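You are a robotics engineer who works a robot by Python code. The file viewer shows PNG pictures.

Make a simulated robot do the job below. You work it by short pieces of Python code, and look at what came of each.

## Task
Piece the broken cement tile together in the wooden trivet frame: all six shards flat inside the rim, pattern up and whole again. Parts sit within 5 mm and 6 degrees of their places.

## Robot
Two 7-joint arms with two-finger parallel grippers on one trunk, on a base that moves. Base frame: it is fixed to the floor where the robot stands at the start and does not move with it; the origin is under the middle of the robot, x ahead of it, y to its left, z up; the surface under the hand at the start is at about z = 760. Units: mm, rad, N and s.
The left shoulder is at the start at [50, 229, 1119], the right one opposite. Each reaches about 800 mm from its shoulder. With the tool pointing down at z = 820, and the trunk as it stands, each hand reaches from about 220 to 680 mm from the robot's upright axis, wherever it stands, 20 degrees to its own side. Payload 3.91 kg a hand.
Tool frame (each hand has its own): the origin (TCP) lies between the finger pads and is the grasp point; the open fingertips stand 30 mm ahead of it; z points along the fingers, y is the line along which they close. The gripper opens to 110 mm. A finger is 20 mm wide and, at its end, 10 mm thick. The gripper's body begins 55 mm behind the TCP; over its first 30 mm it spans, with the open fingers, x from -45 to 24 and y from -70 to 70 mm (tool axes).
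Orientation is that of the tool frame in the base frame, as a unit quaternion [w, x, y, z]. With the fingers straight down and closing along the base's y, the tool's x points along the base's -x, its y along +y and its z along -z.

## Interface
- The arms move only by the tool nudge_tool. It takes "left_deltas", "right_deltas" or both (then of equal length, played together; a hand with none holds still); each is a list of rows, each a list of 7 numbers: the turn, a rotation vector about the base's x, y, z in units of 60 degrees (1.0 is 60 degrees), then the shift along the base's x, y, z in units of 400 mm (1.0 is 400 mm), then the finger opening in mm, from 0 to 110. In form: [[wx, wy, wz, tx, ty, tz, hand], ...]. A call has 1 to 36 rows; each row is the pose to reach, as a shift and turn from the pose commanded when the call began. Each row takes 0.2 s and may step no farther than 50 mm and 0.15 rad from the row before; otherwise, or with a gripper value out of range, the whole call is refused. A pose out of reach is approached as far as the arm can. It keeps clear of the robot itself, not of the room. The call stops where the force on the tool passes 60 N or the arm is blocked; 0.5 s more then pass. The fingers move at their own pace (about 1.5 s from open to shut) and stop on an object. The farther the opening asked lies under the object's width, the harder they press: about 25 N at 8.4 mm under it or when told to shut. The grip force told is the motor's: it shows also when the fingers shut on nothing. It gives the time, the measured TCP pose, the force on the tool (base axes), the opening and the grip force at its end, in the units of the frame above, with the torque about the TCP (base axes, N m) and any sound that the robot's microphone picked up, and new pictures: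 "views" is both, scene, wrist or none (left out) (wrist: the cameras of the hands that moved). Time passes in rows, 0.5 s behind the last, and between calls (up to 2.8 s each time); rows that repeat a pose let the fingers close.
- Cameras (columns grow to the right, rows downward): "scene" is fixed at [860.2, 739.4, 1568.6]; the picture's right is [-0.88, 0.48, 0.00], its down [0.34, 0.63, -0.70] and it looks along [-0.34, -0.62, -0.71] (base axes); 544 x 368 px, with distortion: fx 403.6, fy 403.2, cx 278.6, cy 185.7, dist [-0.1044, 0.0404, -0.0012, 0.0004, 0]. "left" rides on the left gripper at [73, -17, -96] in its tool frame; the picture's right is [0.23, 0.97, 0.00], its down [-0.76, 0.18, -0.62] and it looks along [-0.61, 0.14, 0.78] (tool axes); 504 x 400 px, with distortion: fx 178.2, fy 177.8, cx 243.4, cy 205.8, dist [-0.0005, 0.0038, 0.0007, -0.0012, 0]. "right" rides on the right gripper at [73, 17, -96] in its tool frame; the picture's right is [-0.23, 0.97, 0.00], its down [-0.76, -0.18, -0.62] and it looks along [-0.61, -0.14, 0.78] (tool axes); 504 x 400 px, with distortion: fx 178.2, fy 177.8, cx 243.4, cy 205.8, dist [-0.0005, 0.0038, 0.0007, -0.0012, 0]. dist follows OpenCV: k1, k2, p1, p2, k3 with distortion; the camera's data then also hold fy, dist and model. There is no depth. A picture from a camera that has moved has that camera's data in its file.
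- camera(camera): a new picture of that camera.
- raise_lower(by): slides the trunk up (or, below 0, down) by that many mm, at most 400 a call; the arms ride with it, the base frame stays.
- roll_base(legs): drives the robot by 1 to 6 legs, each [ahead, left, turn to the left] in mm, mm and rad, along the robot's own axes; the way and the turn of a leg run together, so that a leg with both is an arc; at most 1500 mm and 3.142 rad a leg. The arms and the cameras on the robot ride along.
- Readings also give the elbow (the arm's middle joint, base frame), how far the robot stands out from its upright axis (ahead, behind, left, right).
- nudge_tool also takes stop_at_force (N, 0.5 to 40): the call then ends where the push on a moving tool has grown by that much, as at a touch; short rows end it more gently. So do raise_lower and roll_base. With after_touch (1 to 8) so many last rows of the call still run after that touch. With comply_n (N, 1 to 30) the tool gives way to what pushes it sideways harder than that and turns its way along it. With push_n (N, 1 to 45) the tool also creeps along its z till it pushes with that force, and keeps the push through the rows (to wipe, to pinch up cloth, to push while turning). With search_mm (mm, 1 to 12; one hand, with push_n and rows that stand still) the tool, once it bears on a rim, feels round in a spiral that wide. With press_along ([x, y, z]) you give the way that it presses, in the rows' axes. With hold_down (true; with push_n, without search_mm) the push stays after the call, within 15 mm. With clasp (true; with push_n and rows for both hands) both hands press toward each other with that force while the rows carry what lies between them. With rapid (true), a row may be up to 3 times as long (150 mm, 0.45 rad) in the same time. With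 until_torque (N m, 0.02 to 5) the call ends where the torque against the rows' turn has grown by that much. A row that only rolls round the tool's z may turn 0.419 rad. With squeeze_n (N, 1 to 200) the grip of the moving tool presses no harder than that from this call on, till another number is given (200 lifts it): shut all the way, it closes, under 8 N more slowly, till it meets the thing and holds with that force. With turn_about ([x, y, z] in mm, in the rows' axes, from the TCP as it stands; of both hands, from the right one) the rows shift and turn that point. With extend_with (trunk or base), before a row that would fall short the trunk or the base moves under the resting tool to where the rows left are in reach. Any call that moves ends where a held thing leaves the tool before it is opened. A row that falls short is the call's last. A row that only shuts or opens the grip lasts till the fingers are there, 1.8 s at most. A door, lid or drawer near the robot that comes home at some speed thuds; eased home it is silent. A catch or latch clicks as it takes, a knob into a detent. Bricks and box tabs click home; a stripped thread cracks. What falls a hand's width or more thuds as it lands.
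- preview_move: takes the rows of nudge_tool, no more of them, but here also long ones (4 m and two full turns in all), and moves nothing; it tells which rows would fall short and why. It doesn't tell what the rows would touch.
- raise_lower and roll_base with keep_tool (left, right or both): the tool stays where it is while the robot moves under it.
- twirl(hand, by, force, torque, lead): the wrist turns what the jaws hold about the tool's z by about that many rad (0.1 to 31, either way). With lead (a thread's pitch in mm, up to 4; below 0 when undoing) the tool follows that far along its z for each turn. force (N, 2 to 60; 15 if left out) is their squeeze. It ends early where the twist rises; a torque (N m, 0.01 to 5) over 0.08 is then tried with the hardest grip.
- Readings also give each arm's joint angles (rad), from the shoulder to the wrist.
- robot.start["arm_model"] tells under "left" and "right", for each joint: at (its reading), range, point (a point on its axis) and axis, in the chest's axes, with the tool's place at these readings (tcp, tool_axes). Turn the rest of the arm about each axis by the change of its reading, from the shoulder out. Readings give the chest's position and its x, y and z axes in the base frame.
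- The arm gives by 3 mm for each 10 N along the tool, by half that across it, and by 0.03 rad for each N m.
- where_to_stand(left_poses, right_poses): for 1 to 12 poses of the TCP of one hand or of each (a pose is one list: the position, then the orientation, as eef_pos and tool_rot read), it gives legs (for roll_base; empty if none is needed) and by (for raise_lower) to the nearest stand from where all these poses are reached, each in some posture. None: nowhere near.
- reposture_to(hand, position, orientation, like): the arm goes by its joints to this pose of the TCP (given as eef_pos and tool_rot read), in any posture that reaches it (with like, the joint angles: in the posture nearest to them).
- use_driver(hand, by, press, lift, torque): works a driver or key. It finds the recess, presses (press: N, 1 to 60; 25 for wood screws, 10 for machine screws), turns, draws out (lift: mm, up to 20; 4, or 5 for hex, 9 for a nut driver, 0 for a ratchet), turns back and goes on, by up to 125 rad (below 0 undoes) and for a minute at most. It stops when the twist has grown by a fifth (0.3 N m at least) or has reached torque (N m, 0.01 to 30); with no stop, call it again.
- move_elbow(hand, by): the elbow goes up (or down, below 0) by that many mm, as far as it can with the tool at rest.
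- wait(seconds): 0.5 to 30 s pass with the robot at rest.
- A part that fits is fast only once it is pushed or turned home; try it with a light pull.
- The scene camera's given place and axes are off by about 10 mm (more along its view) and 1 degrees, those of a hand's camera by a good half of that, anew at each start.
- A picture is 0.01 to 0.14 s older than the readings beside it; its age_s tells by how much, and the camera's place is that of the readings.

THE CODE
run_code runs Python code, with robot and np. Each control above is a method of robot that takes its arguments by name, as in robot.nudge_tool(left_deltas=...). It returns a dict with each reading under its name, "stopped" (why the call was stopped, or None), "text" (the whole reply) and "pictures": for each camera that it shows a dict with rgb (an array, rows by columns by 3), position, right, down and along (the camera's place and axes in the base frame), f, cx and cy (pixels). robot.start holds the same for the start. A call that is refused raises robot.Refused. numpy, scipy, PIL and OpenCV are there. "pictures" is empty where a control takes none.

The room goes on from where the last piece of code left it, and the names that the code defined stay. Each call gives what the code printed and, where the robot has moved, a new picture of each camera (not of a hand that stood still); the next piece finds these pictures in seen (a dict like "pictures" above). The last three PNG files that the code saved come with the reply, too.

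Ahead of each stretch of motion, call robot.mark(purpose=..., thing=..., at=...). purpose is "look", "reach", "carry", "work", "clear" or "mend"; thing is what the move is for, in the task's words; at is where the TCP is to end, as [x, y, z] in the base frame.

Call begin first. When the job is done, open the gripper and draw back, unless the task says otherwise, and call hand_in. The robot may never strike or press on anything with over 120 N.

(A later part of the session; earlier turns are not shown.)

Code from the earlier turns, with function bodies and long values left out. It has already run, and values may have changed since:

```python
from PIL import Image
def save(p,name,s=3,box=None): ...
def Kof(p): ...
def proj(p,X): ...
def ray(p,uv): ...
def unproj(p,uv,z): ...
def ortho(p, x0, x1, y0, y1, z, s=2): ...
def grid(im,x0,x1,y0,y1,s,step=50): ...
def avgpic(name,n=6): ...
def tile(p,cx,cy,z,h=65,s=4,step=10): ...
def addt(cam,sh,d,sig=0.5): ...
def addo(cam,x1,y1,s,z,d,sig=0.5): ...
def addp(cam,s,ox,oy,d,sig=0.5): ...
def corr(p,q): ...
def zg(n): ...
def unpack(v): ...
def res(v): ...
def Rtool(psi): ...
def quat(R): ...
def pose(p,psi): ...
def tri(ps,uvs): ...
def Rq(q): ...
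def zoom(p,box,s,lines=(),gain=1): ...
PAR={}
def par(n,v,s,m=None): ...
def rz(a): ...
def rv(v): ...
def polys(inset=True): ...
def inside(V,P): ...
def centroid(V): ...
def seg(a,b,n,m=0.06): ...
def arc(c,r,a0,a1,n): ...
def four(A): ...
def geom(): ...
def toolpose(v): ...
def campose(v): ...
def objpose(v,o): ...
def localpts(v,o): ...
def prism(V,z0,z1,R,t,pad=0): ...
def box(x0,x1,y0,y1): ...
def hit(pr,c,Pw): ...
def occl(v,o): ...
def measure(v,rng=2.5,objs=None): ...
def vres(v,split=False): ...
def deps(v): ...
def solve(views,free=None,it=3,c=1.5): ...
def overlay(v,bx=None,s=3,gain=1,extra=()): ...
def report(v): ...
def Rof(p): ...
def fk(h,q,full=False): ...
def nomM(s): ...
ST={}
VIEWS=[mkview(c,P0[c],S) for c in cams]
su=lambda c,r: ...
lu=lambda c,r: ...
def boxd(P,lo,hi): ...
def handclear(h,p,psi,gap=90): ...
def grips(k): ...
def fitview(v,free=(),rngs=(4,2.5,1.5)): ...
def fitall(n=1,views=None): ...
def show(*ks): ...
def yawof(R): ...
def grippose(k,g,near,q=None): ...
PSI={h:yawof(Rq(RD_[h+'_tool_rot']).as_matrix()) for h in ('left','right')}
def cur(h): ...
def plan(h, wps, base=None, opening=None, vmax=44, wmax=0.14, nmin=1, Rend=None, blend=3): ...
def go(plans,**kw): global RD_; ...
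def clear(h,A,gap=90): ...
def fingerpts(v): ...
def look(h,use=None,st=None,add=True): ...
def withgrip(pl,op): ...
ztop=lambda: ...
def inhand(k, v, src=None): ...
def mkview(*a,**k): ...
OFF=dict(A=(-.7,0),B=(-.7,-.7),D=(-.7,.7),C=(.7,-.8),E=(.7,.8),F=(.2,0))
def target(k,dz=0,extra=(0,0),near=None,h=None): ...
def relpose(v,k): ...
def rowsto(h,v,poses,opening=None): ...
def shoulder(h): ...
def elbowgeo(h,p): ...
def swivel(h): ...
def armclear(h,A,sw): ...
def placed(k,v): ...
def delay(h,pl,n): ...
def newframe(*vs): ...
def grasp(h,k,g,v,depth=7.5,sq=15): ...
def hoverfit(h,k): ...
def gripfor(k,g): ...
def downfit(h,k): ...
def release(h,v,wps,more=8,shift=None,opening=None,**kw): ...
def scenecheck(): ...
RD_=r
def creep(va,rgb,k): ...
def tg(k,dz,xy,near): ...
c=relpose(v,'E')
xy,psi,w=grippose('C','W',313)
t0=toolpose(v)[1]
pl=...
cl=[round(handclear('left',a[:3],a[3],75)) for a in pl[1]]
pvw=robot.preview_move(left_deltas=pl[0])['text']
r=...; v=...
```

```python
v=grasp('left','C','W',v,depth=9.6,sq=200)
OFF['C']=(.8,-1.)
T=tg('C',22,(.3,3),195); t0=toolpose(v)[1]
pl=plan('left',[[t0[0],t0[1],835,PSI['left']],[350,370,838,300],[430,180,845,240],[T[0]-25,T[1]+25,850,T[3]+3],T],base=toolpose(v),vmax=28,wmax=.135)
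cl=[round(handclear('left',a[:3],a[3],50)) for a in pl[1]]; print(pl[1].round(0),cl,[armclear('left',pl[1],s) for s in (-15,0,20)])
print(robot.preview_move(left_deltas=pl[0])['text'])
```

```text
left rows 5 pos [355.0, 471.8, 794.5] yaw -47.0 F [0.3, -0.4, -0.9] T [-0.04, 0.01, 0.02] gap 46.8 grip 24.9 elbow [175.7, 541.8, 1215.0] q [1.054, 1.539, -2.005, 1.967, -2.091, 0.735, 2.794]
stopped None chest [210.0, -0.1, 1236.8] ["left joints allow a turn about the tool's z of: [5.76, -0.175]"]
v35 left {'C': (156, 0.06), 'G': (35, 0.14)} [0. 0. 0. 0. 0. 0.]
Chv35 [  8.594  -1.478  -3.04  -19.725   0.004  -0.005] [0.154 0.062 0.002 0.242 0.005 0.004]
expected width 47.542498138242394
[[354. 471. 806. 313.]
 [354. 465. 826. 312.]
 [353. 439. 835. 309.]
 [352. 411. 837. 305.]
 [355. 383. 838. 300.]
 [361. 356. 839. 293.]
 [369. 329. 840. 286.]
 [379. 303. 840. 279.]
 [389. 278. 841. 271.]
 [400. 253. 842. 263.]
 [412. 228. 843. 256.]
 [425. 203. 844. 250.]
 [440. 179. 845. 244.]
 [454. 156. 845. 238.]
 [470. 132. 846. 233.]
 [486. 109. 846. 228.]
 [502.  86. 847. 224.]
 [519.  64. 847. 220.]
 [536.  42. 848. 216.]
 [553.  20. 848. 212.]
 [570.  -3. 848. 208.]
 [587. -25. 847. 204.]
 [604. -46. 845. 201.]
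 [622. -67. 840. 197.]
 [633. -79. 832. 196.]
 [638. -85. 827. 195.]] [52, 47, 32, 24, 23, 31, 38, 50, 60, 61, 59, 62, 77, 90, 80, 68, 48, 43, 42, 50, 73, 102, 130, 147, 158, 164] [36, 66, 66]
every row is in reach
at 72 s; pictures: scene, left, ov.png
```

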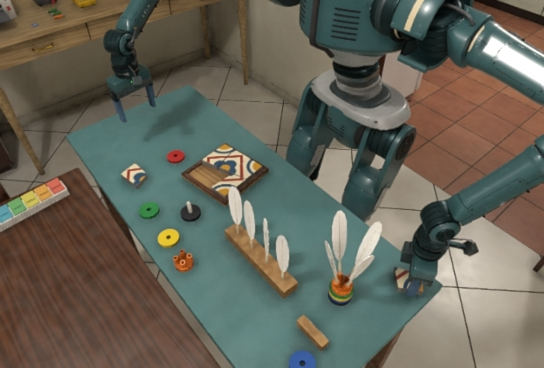

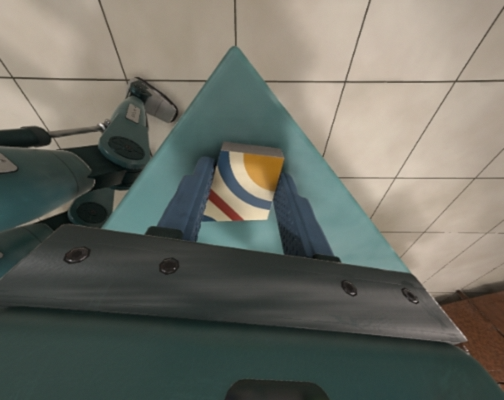

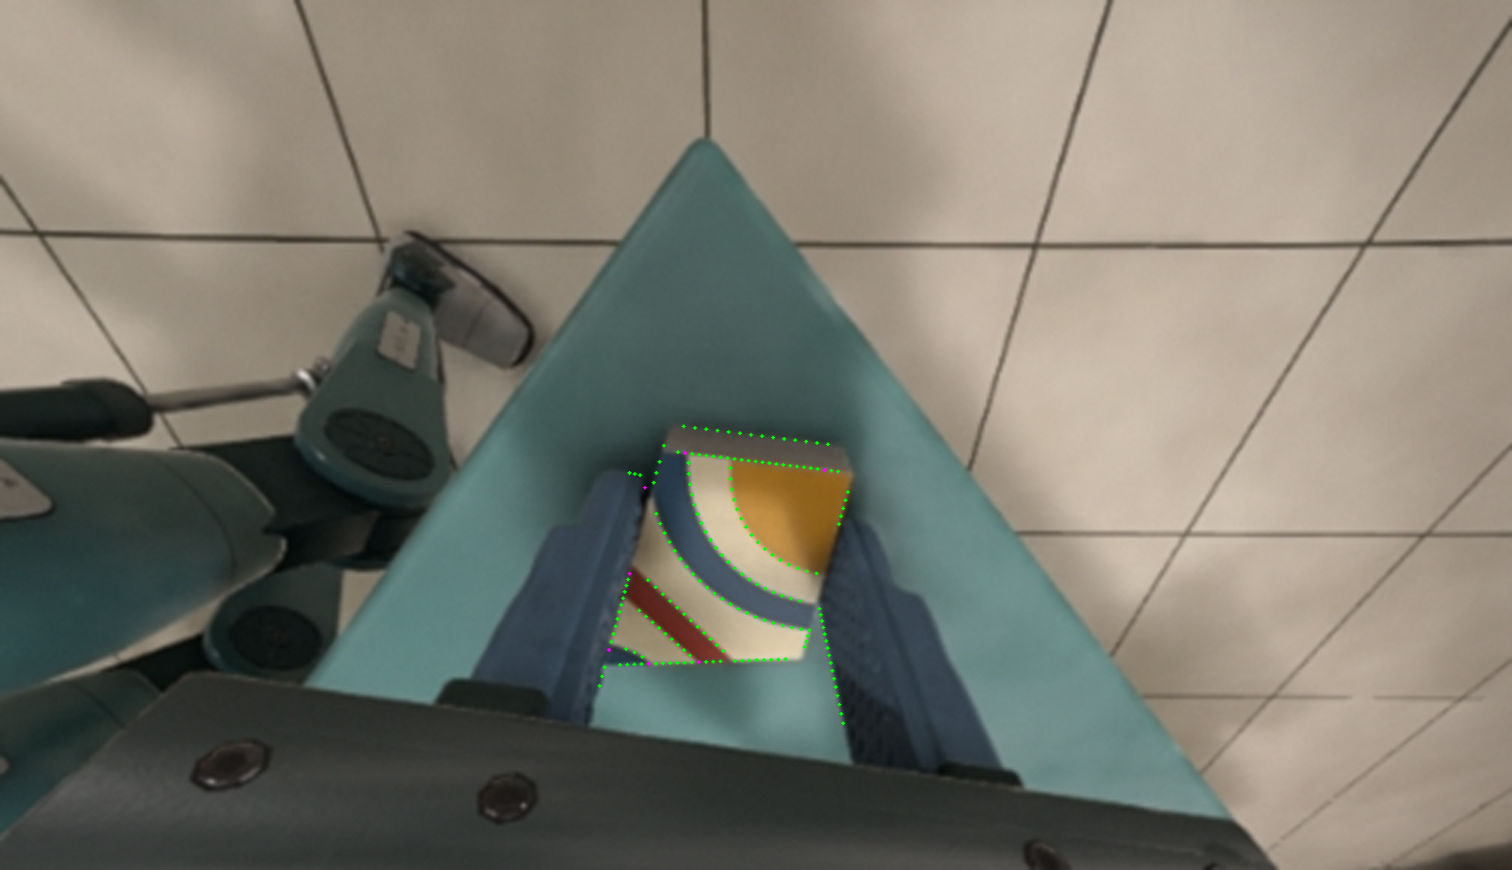

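```python
robot.mark(purpose="carry",thing="far right corner shard",at=[float(x) for x in target('C',near=195)[:3]])
r=go({'left':pl})
def hoverfit(h,k,new=True):
    old=ST[k]; u=look(h); key=inhand(k,u); fr=[o for o in 'ABCDEF' if ST[o][1]=='f']
    fitview(u,[key],rngs=(6,5,4,2.5,1.5)); fitall(2); report(u); show(old,key,'cut','fr','th','zt',ST['R'])
    for o in fr+[k]: relpose(u,o)
    Image.fromarray(overlay(u,(90,30,410,260),5,gain=1.3 if h=='left' else 1)).save('ov.png'); return u
if not r['stopped']: v=hoverfit('left','C'); print(swivel('left'))
```

```text
left rows 26 pos [637.6, -85.6, 824.9] yaw -164.8 F [0.2, 0.3, -1.1] T [0.0, 0.03, -0.01] gap 46.8 grip 24.3 elbow [490.4, 159.0, 1116.1] q [1.148, -0.365, -1.826, 0.843, -1.815, 1.239, 1.368]
stopped None chest [210.0, -0.1, 1236.9] ["left joints allow a turn about the tool's z of: [4.363, -1.571]"]
v36 left {'B': (61, 0.06), 'D': (15, 0.13), 'C': (152, 0.05), 'F': (13, 0.56), 'E': (193, 0.14), 'R': (87, 0.42), 'G': (35, 0.15)} [ 0.001  0.002 -0.001  0.472  0.609 -0.109]
v36 left {'B': (60, 0.08), 'D': (16, 0.05), 'C': (152, 0.05), 'F': (13, 0.19), 'E': (193, 0.07), 'R': (91, 0.14), 'G': (36, 0.14)} [-0.001  0.001  0.002  0.162  0.896 -0.113]
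Chv35 [  8.575  -1.479  -3.04  -19.707   0.004  -0.005] [0.213 0.096 0.002 0.343 0.005 0.004]
Chv36 [  8.619  -1.472  -3.04  -19.838   0.002  -0.004] [0.212 0.098 0.003 0.342 0.005 0.004]
cut [ 74.3    18.761  -6.998 -36.838 -18.915  24.676  18.65  -32.68  -18.841  22.757  30.543   0.487   0.368] [0.074 0.046 0.048 0.081 0.076 0.056 0.06  0.176 0.266 0.074 0.102 0.021 0.036]
fr [75.739 87.05   9.228 14.869] [0.064 0.074 0.095 0.094]
th [15.913] [0.075]
zt [759.687] [0.298]
Rv23 [573.004 -58.037   0.364] [0.268 0.315 0.001]
A offset [-1.39  0.68 -0.  ] yaw -0.01 tilt [0. 0.] rim gap [ 0.41 40.16] bottom z [0. 0. 0. 0.]
B offset [-0.6  -1.24 -0.  ] yaw 0.02 tilt [0. 0.] rim gap [1.2  0.55] bottom z [0. 0. 0. 0.]
D offset [-0.19  0.25 -0.  ] yaw 0.03 tilt [0. 0.] rim gap [1.61 1.54] bottom z [0. 0. 0. 0.]
E offset [ 1.28  1.69 -0.  ] yaw 0.12 tilt [0. 0.] rim gap [0.46 0.04] bottom z [0. 0. 0. 0.]
C offset [-0.2  2.9 20.1] yaw 0.24 tilt [0.14 0.38] rim gap [1.94 4.5 ] bottom z [20.2 19.9 20.  20.3]
-5
at 78 s; pictures: scene, left, ov.png
```

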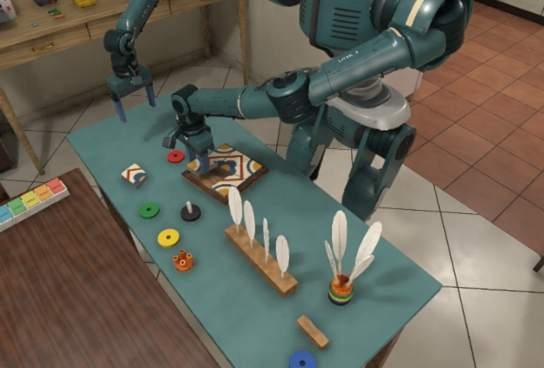

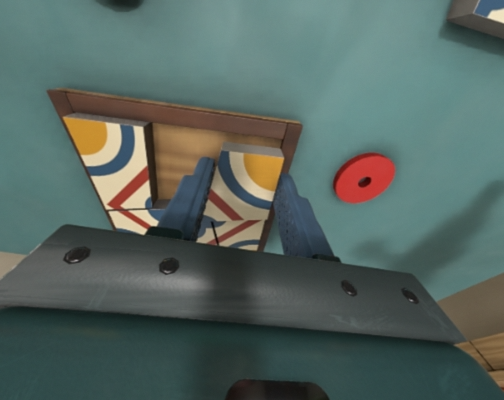

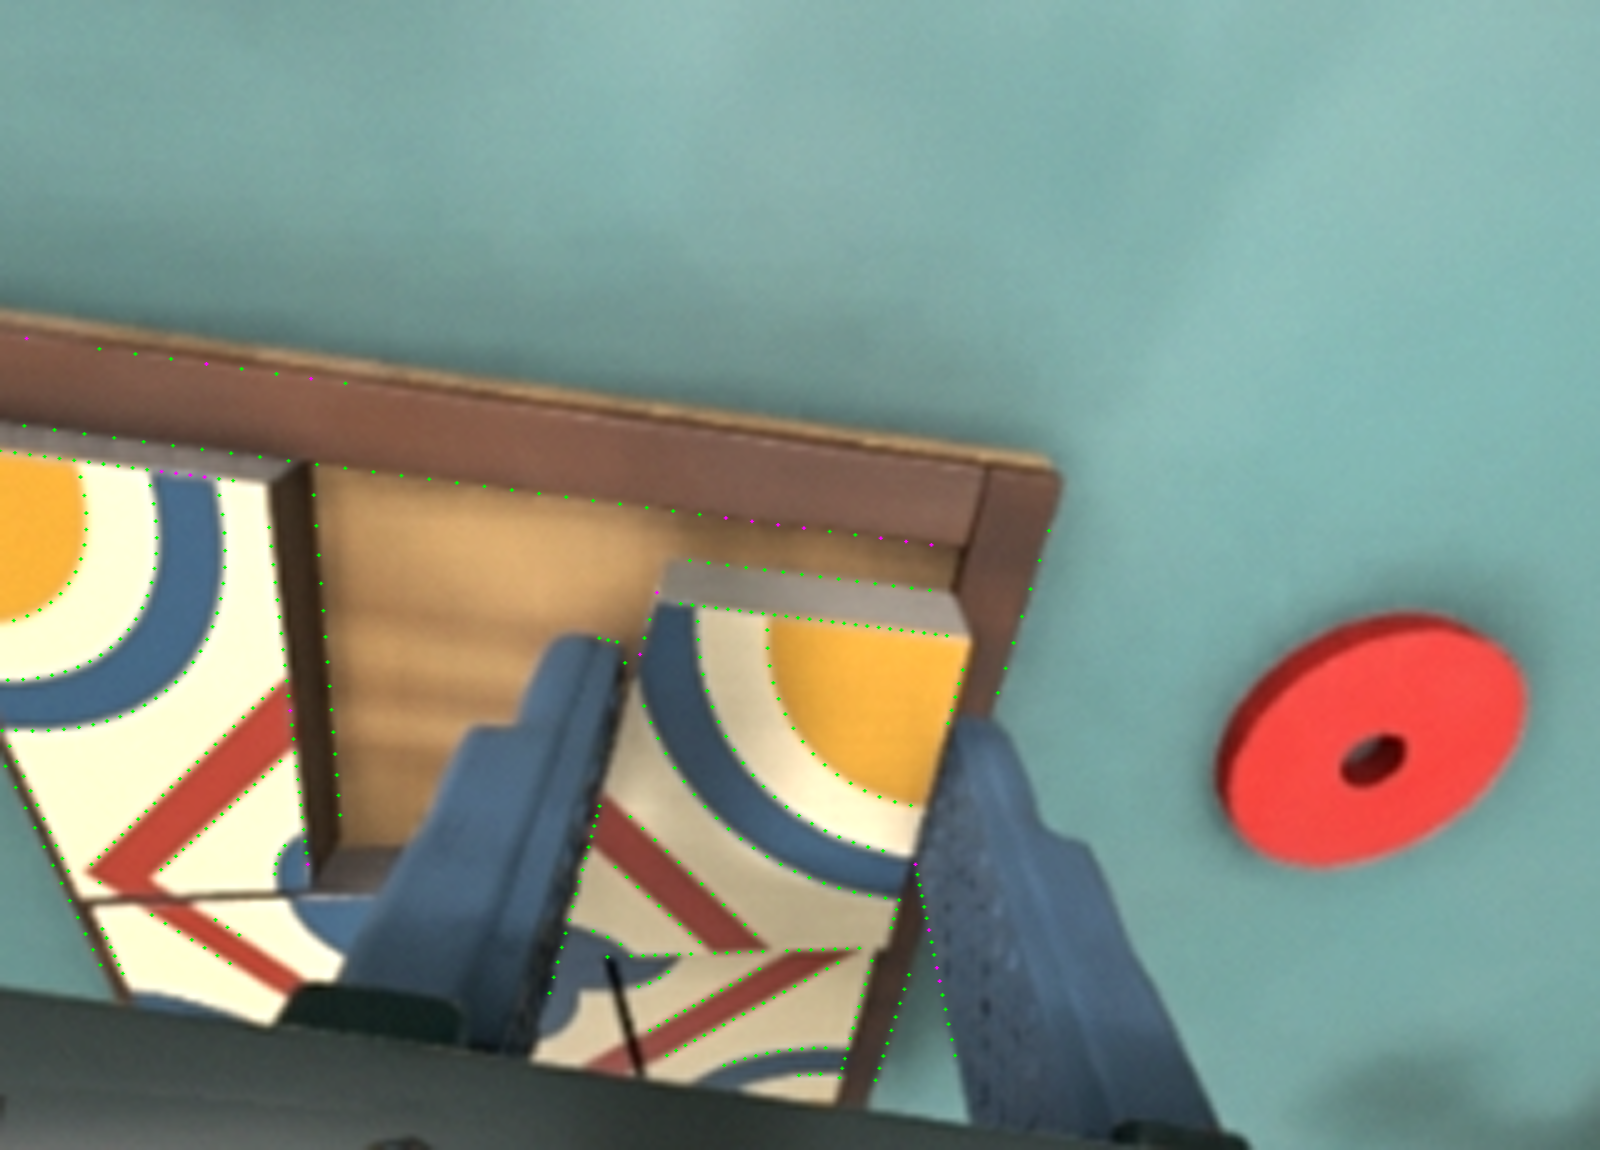

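```python
r=go({'left':rowsto('left',v,[tg('C',dz,e,195) for dz,e in ((16,(-.3,2.7)),(11,(-.5,2.5)),(7,(-.5,2.3)),(3.5,(-.5,1.8)),(2,(.1,.2)),(1.4,(.6,-1)),(.8,(.6,-1)))])},stop_at_force=4)
v=downfit('left','C')
```

```text
left rows 7 pos [638.0, -86.1, 808.2] yaw -165.2 F [-1.3, 0.5, -0.7] T [0.01, 0.0, -0.03] gap 46.8 grip 24.9 elbow [485.2, 148.0, 1106.6] q [1.108, -0.4, -1.84, 0.75, -1.815, 1.216, 1.312]
stopped None chest [210.0, -0.2, 1236.9] ["left joints allow a turn about the tool's z of: [4.189, 0.0]"]
v37 left {'B': (50, 0.19), 'C': (147, 0.06), 'E': (191, 0.11), 'R': (119, 0.4), 'G': (34, 0.12)} [ 0.002  0.002 -0.004  0.938  0.044 -0.326]
Chv36 [  8.619  -1.472  -3.04  -19.838   0.002  -0.004] [0.212 0.098 0.003 0.342 0.005 0.004]
Chv37 [  8.643  -1.473  -3.04  -19.879   0.003  -0.006] [0.143 0.063 0.002 0.228 0.005 0.004]
C offset [-0.11  1.91  3.29] yaw -0.50 tilt [ 0.54 -0.09] rim gap [1.93 3.48] bottom z [3.  3.  3.6 3.5]
at 79 s; pictures: scene, left, ov.png
```

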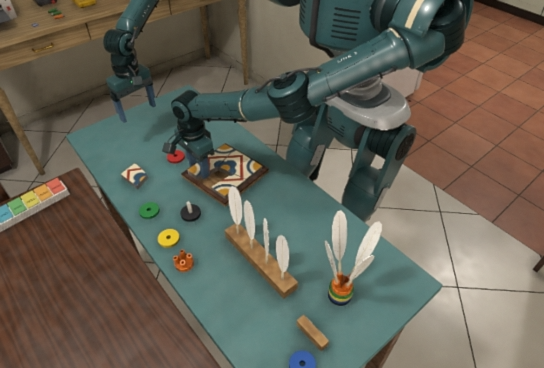

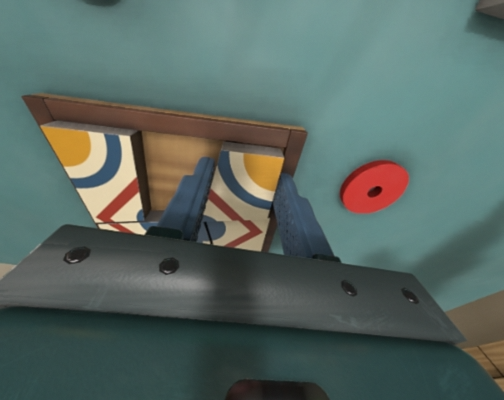

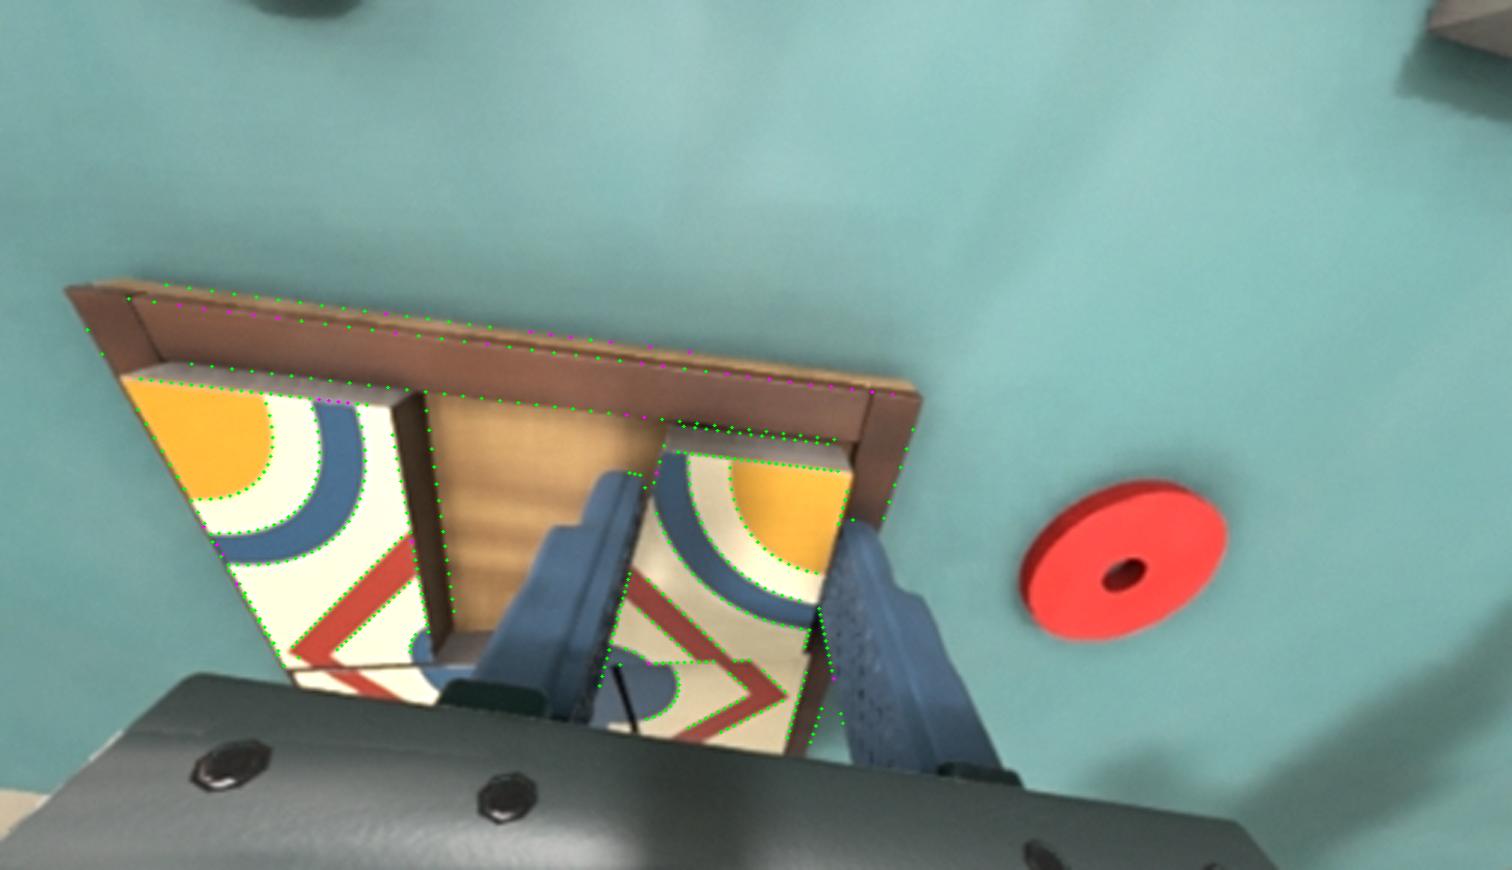

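```python
print(RD_['text'][-600:])
print(robot.preview_move(left_deltas=[[0,0,0,0,0,0,0]])['text'])
pl=rowsto('left',v,[tg('C',dz,e,195) for dz,e in ((2.2,(.2,.3)),(1.2,(.6,-1)))])
print(robot.preview_move(left_deltas=pl[0])['text'], swivel('left'))
c,rr,o,up,w_=elbowgeo('left',RD_['left_eef_pos']); print([(s,round((c+rr*up*np.sin(np.radians(s)))[2])) for s in (0,15,30,45,60,90)])
```

```text
309.2, 901.6]
right_tool_rot: [0.0, 0.581, 0.814, 0.002]
right_contact_force: [-0.5, 0.3, 0.3]
right_wrist_torque: [-0.01, -0.03, 0.0]
right_finger_gap: 90.9
right_grasp_force: 0.0
right_joint angles: [1.597, 1.126, -2.079, 1.573, -1.557, 1.086, -1.264]
right_elbow: [506.4, -452.4, 1231.4]
left joints allow a turn about the tool's z of: [4.189, 0.0]
trunk travel left (down, up): [-457.0, 46.0]
robot x, y, heading: [209.4, 1.4, 0.195]
stands out: [510.0, 295.0, 295.0, 566.0]
chest position: [210.0, -0.2, 1236.9]
chest axes: [[0.9807, 0.1953, -0.0001], [-0.1953, 0.9807, 0.0], [0.0001, 0.0, 1.0]]
every row is in reach
left hand would fall short: row 2 (row 2: the arm would meet the robot's body; short by 3.0 mm and 0.017 rad; the last pose is in reach with the trunk moved by -50.0 mm; with extend_with the robot looks for a place from which the rows are in reach) -5
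[(0, 1115), (15, 1137), (30, 1158), (45, 1175), (60, 1189), (90, 1200)]
at 79 s; pictures: scene
```

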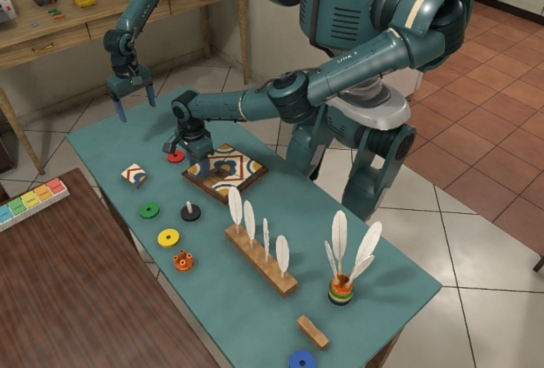

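```python
Rf=rz(PAR[ST['R']][2])
def row(d,w=(0,0,0),op=0): return [float(x) for x in [*(Rf@np.array(w)/60),*(Rf@np.array(d)/400),op]]
for s in (1,2,3,4,6,9,12):
    print(s,robot.preview_move(left_deltas=[row((0,-s,0))]*3)['text'][:150])
for a in (1,1.5,2,2.5):
    print('lean',a,robot.preview_move(left_deltas=[row((.7,-3,-2),(-a,0,0))]*2)['text'][:150])
```

```text
1 every row is in reach
2 every row is in reach
3 left hand would fall short: row 1, 2, 3 (row 1: the arm would meet the robot's body; short by 3.0 mm and 0.0 rad; the last pose is in reach with the t
4 left hand would fall short: row 1, 2, 3 (row 1: the arm would meet the robot's body; short by 4.0 mm and 0.0 rad; the last pose is in reach with the t
6 left hand would fall short: row 1, 2, 3 (row 1: joint 2 at its end (1 is at the shoulder); short by 6.0 mm and 0.0 rad; the last pose is in reach with
9 left hand would fall short: row 1, 2, 3 (row 1: joint 2 at its end (1 is at the shoulder); short by 9.0 mm and 0.0 rad; the last pose is in reach with
12 left hand would fall short: row 1, 2, 3 (row 1: joint 2 at its end (1 is at the shoulder); short by 12.0 mm and 0.0 rad; the last pose is in reach wit
lean 1 left hand would fall short: row 1, 2 (row 1: the arm would meet the robot's body; short by 4.0 mm and 0.017 rad; the last pose is in reach with the tr
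lean 1.5 every row is in reach
lean 2 every row is in reach
lean 2.5 every row is in reach
at 79 s; pictures: scene
```

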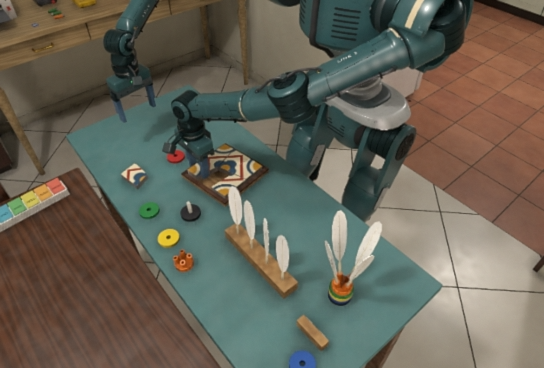

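```python
r=go({'left':([row((.3,-.8,-.8),(-1.,0,.2)),row((.6,-1.9,-1.7),(-1.7,0,.4))],None)},stop_at_force=3)
v=downfit('left','C')
```

```text
left rows 2 pos [640.5, -87.7, 807.1] yaw -164.7 F [0.0, 1.1, -0.1] T [0.03, -0.01, -0.01] gap 46.8 grip 24.9 elbow [486.2, 150.6, 1108.8] q [1.105, -0.387, -1.838, 0.77, -1.824, 1.189, 1.33]
stopped None chest [210.0, -0.1, 1236.9] ["left joints allow a turn about the tool's z of: [4.363, -1.571]"]
v38 left {'B': (47, 0.13), 'C': (138, 0.06), 'E': (193, 0.09), 'R': (119, 0.37), 'G': (33, 0.15)} [ 0.002 -0.    -0.002 -0.788  0.227 -0.959]
Chv37 [  8.643  -1.473  -3.04  -19.879   0.003  -0.006] [0.143 0.063 0.002 0.228 0.005 0.004]
Chv38 [  8.59   -1.539  -3.042 -19.853   0.004  -0.005] [0.161 0.074 0.003 0.247 0.005 0.005]
C offset [ 0.05 -0.95  1.72] yaw 0.01 tilt [0.27 1.63] rim gap [1.82 0.41] bottom z [2.3 1.1 1.  2.5]
at 80 s; pictures: scene, ov.png
```

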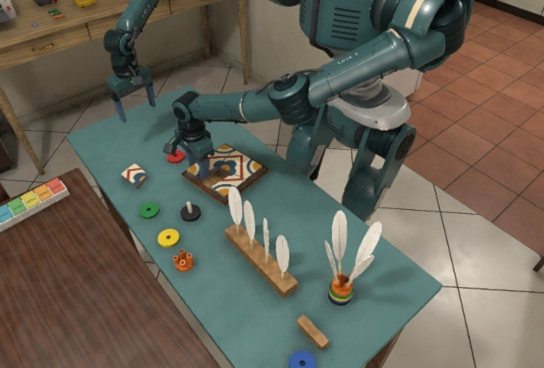

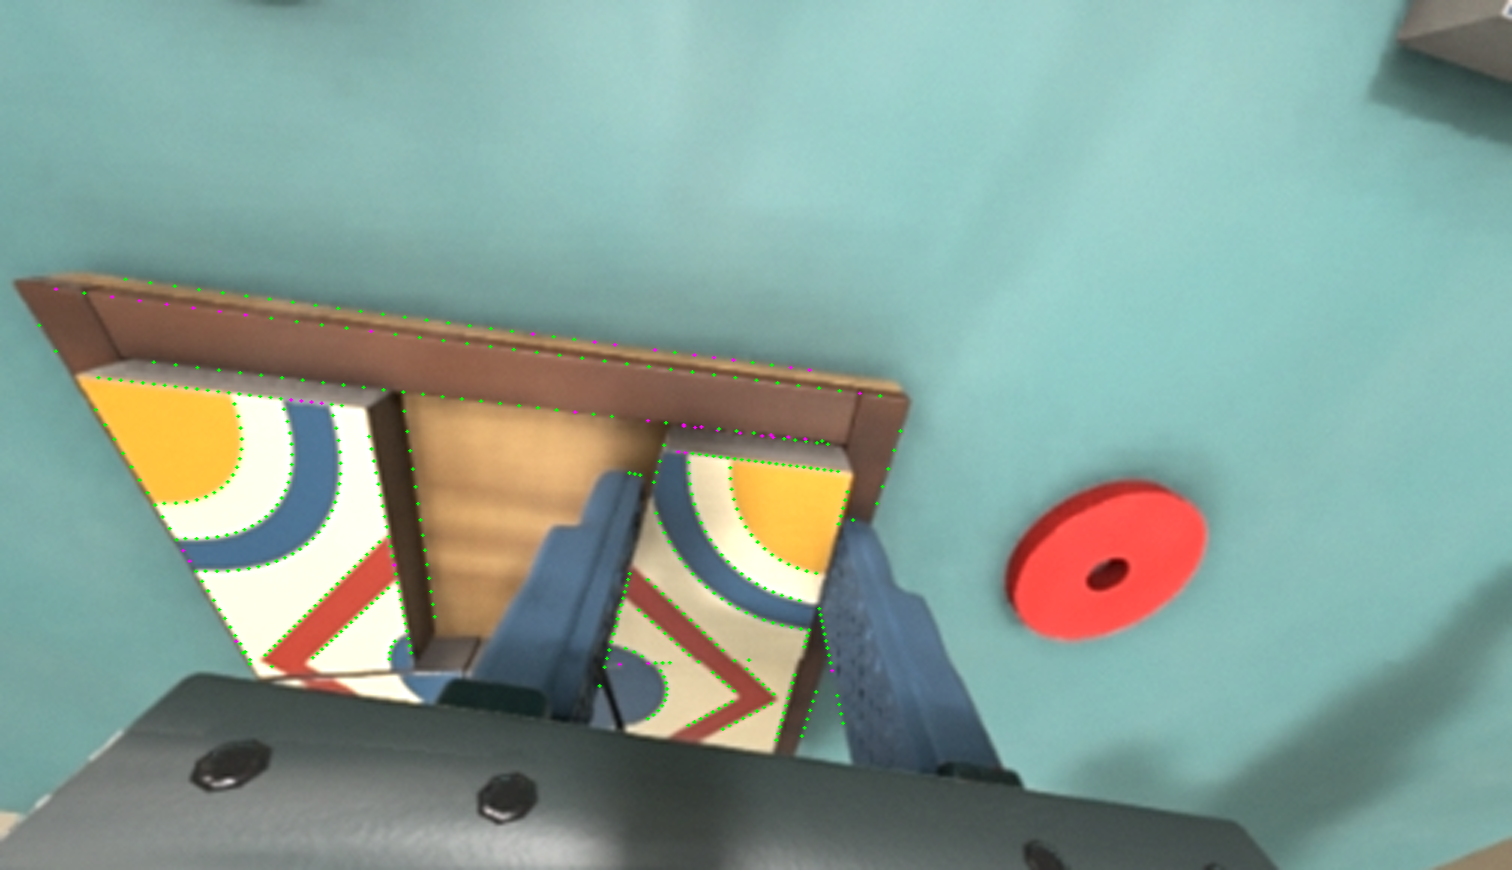

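```python
t0=toolpose(v)[1]
pl=release('left',v,[[t0[0]-1,t0[1]+1,890,PSI['left']],[490,30,950,195],[450,190,1000,195]],vmax=40)
xy,psi,w=grippose('F','W',-71)
pr=plan('right',[[xy[0]-8,xy[1]-14,885,psi],[*xy,830,psi]],opening=w+20,vmax=36); pr=delay('right',pr,len(pl[0])-len(pr[0])+1)
print(pl[1].round(0),pr[1].round(0),len(pl[0]),len(pr[0]),clear('left',pl[1],60),armclear('left',pl[1],-20),xy,psi,w)
pvw=robot.preview_move(left_deltas=pl[0]+[pl[0][-1]],right_deltas=pr[0])['text'];print(pvw)
if pvw.startswith('every') and clear('left',pl[1],60)>=25 and armclear('left',pl[1],-20)>20:
    robot.mark(purpose="reach",thing="far middle shard",at=[float(xy[0]),float(xy[1]),797.5])
    placed('C',v); r=go({'left':pl,'right':pr})
    vl=look('left'); fitview(vl,[ST['C']])
    v=look('right'); fitview(v,['Ft0']); fitall(2); report(vl); report(v); show('cut','zt','th','Ft0'); print(toolpose(v)[1],grippose('F','W',-71))
    for o in 'ABCDE': relpose(vl,o)
    Image.fromarray(overlay(v)).save('ov.png'); Image.fromarray(overlay(vl)).save('ov2.png')
```

```text
[[ 639.  -88.  822.  195.]
 [ 637.  -87.  853.  195.]
 [ 622.  -74.  885.  195.]
 [ 596.  -54.  905.  195.]
 [ 568.  -31.  919.  195.]
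 [ 540.   -7.  930.  195.]
 [ 515.   20.  942.  195.]
 [ 494.   50.  954.  195.]
 [ 479.   84.  966.  195.]
 [ 468.  119.  978.  195.]
 [ 459.  154.  989.  195.]
 [ 453.  178.  996.  195.]
 [ 450.  190. 1000.  195.]] [[ 735. -298.  900.  -71.]
 [ 746. -275.  897.  -71.]
 [ 759. -246.  894.  -71.]
 [ 772. -218.  889.  -71.]
 [ 785. -190.  880.  -71.]
 [ 795. -170.  860.  -71.]
 [ 798. -164.  840.  -71.]
 [ 800. -161.  830.  -71.]] 14 15 115 62 [ 799.904 -161.145] -70.85526202910256 50.35351914135943
every row is in reach
left rows 15 pos [451.5, 190.3, 998.9] yaw -164.6 F [0.2, 0.6, 0.3] T [0.01, 0.02, -0.01] gap 54.8 grip 0.1 elbow [401.4, 481.7, 1227.3] q [1.553, 0.794, -1.765, 2.45, -1.74, 1.45, 1.738]
right rows 15 pos [799.8, -159.9, 830.5] yaw -71.1 F [0.5, -0.3, 0.8] T [0.0, 0.01, 0.0] gap 69.5 grip 0.0 elbow [591.3, -312.8, 1177.3] q [1.368, 0.576, -1.986, 1.086, -1.477, 1.026, -1.183]
stopped None chest [209.9, -0.1, 1236.9] ["left joints allow a turn about the tool's z of: [4.712, -1.222]", "right joints allow a turn about the tool's z of: [4.189, -1.745]"]
v39 left {'B': (156, 0.08), 'A': (131, 0.06), 'D': (150, 0.06), 'C': (145, 0.09), 'E': (175, 0.06), 'R': (126, 0.24), 'G': (63, 0.08)} [ 0.001  0.001 -0.001  0.682 -0.854 -0.843]
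v40 right {'C': (16, 0.31), 'F': (187, 0.09), 'R': (28, 0.26), 'G': (66, 0.09)} [-0.001 -0.002  0.001  0.738 -0.356 -0.098]
v39 left {'B': (156, 0.06), 'A': (131, 0.06), 'D': (150, 0.05), 'C': (144, 0.07), 'E': (175, 0.05), 'R': (122, 0.22), 'G': (63, 0.09)} [ 0.     0.001 -0.001  0.418 -0.449 -0.926]
v40 right {'C': (15, 0.09), 'F': (187, 0.08), 'R': (28, 0.15), 'G': (66, 0.09)} [-0.001 -0.001  0.004  0.963  0.719 -0.272]
cut [ 74.351  18.779  -7.016 -36.866 -18.933  24.693  18.663 -32.59  -18.738  22.747  30.48    0.489   0.376] [0.068 0.043 0.047 0.08  0.075 0.055 0.06  0.131 0.167 0.065 0.085 0.02  0.035]
zt [759.67] [0.282]
th [15.945] [0.063]
Ft0 [ 803.02  -169.562   -1.08 ] [0.27  0.287 0.002]
[ 800.235 -159.893  830.238] (array([ 800.075, -162.227]), np.float64(-70.8920508755653), np.float64(50.22731145871932))
A offset [-1.36  0.69 -0.  ] yaw -0.01 tilt [0. 0.] rim gap [ 0.48 40.22] bottom z [0. 0. 0. 0.]
B offset [-0.53 -1.18 -0.  ] yaw 0.13 tilt [0. 0.] rim gap [1.28 0.55] bottom z [0. 0. 0. 0.]
C offset [-0.12 -1.45 -0.  ] yaw 0.01 tilt [0. 0.] rim gap [1.96 0.39] bottom z [0. 0. 0. 0.]
D offset [-0.06  0.32 -0.  ] yaw -0.01 tilt [0. 0.] rim gap [1.77 1.51] bottom z [0. 0. 0. 0.]
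E offset [ 1.24  1.65 -0.  ] yaw -0.03 tilt [0. 0.] rim gap [0.59 0.17] bottom z [0. 0. 0. 0.]
at 84 s; pictures: scene, right, left, ov.png, ov2.png
```

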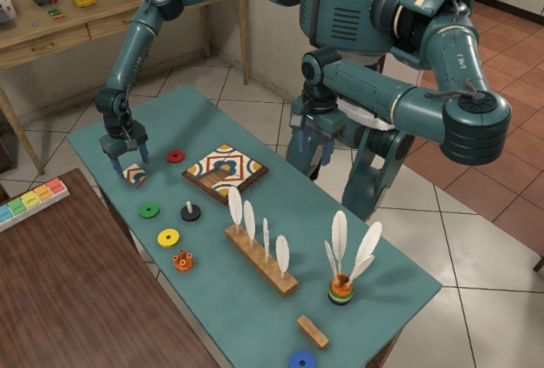

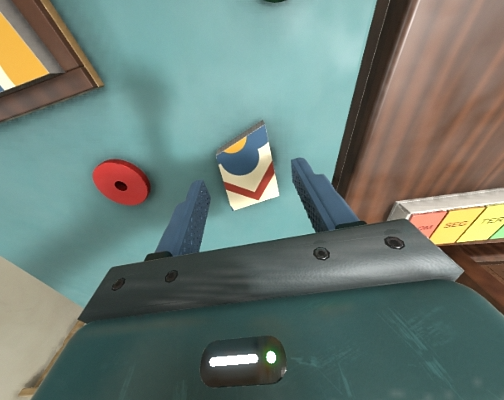

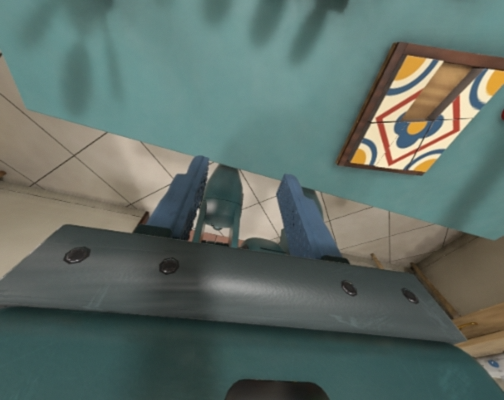

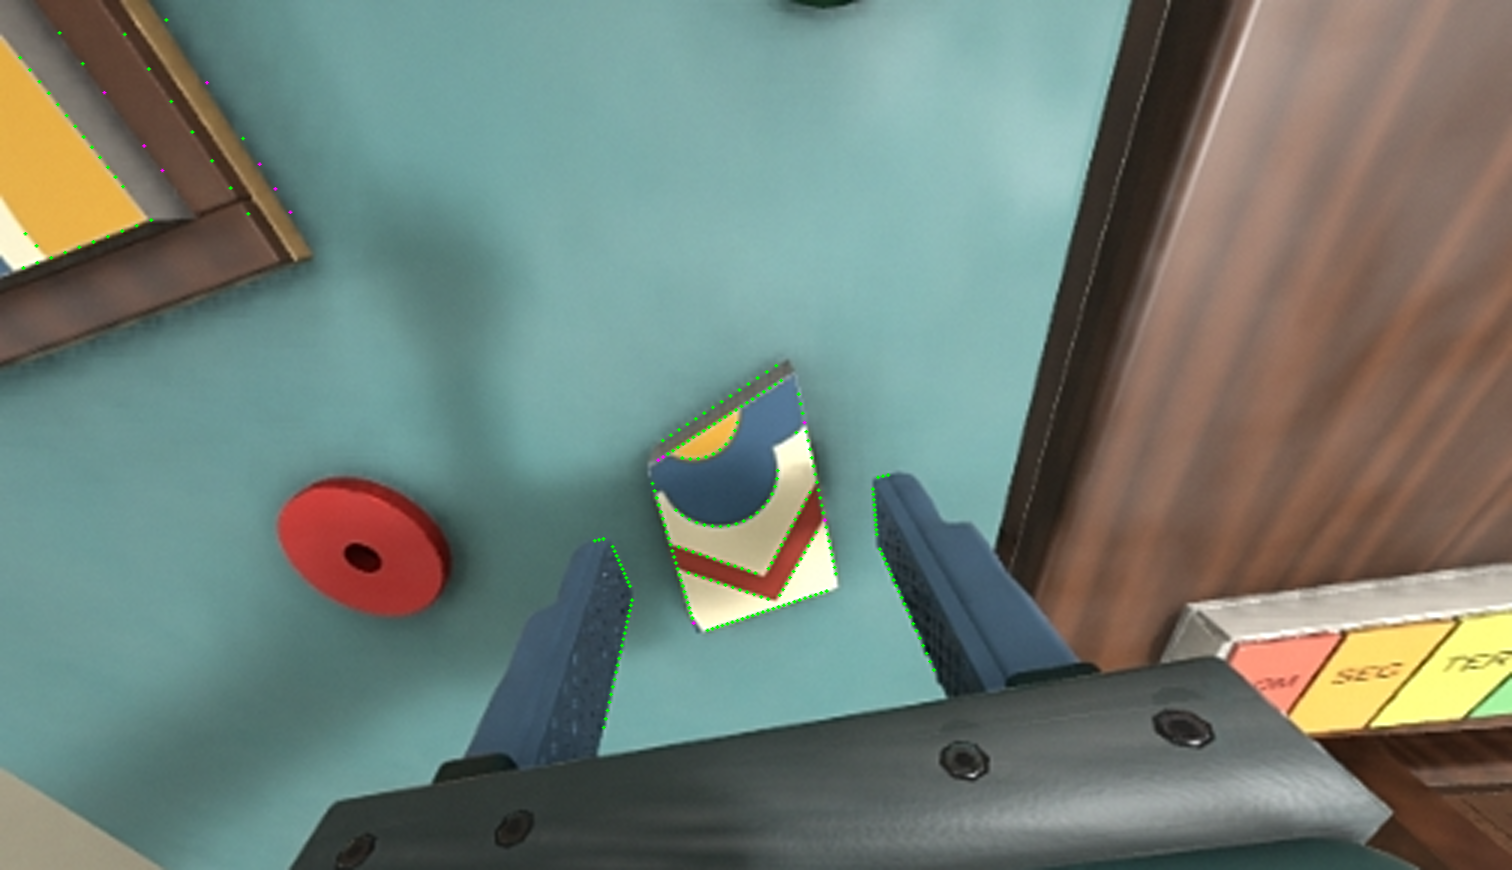

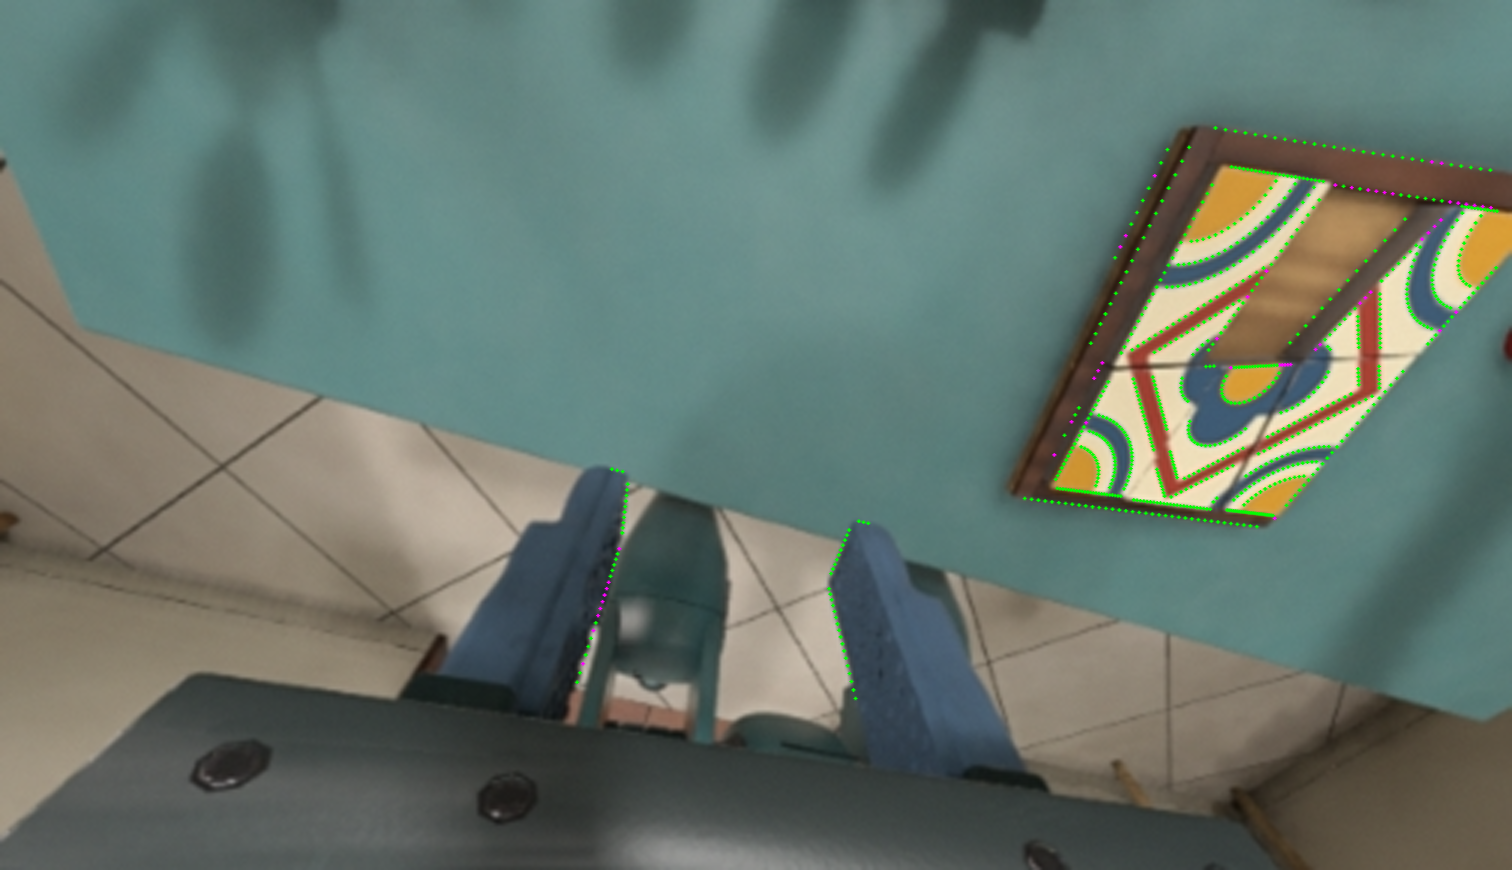

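```python
v=grasp('right','F','W',v,depth=8.6,sq=200)
T=tg('F',21,(.8,0),12); t0=toolpose(v)[1]
pl=plan('right',[[t0[0]-2,t0[1]+1,842,PSI['right']],[T[0]+12,T[1]-8,845,T[3]-2],T],base=toolpose(v),vmax=26,wmax=.13)
print(pl[1].round(0),clear('right',pl[1],50)); print(robot.preview_move(right_deltas=pl[0])['text'])
```

```text
right rows 5 pos [800.2, -163.6, 796.6] yaw -71.0 F [-0.1, 0.1, 0.1] T [-0.01, 0.01, -0.01] gap 49.8 grip 24.6 elbow [592.7, -301.3, 1152.9] q [1.285, 0.531, -1.972, 0.97, -1.461, 0.984, -1.246]
stopped None chest [210.0, -0.1, 1236.9] ["right joints allow a turn about the tool's z of: [4.363, -1.745]"]
v41 right {'F': (158, 0.1), 'R': (13, 0.12), 'G': (32, 0.16)} [ 0.     0.    -0.001 -0.512  1.912  0.119]
Fhv41 [  6.862   0.5     0.157 -20.107   0.003   0.004] [0.16  0.064 0.002 0.247 0.006 0.004]
expected width 50.22731145871932
[[ 799. -162.  806.  -71.]
 [ 795. -159.  825.  -70.]
 [ 779. -150.  836.  -63.]
 [ 763. -140.  839.  -56.]
 [ 748. -131.  841.  -49.]
 [ 732. -121.  843.  -42.]
 [ 716. -112.  843.  -35.]
 [ 700. -102.  844.  -28.]
 [ 684.  -93.  844.  -21.]
 [ 668.  -83.  844.  -14.]
 [ 652.  -74.  843.   -7.]
 [ 636.  -64.  842.    0.]
 [ 619.  -54.  839.    7.]
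 [ 608.  -47.  832.   11.]
 [ 604.  -44.  826.   12.]] 126
every row is in reach
at 86 s; pictures: scene, right, ov.png
```

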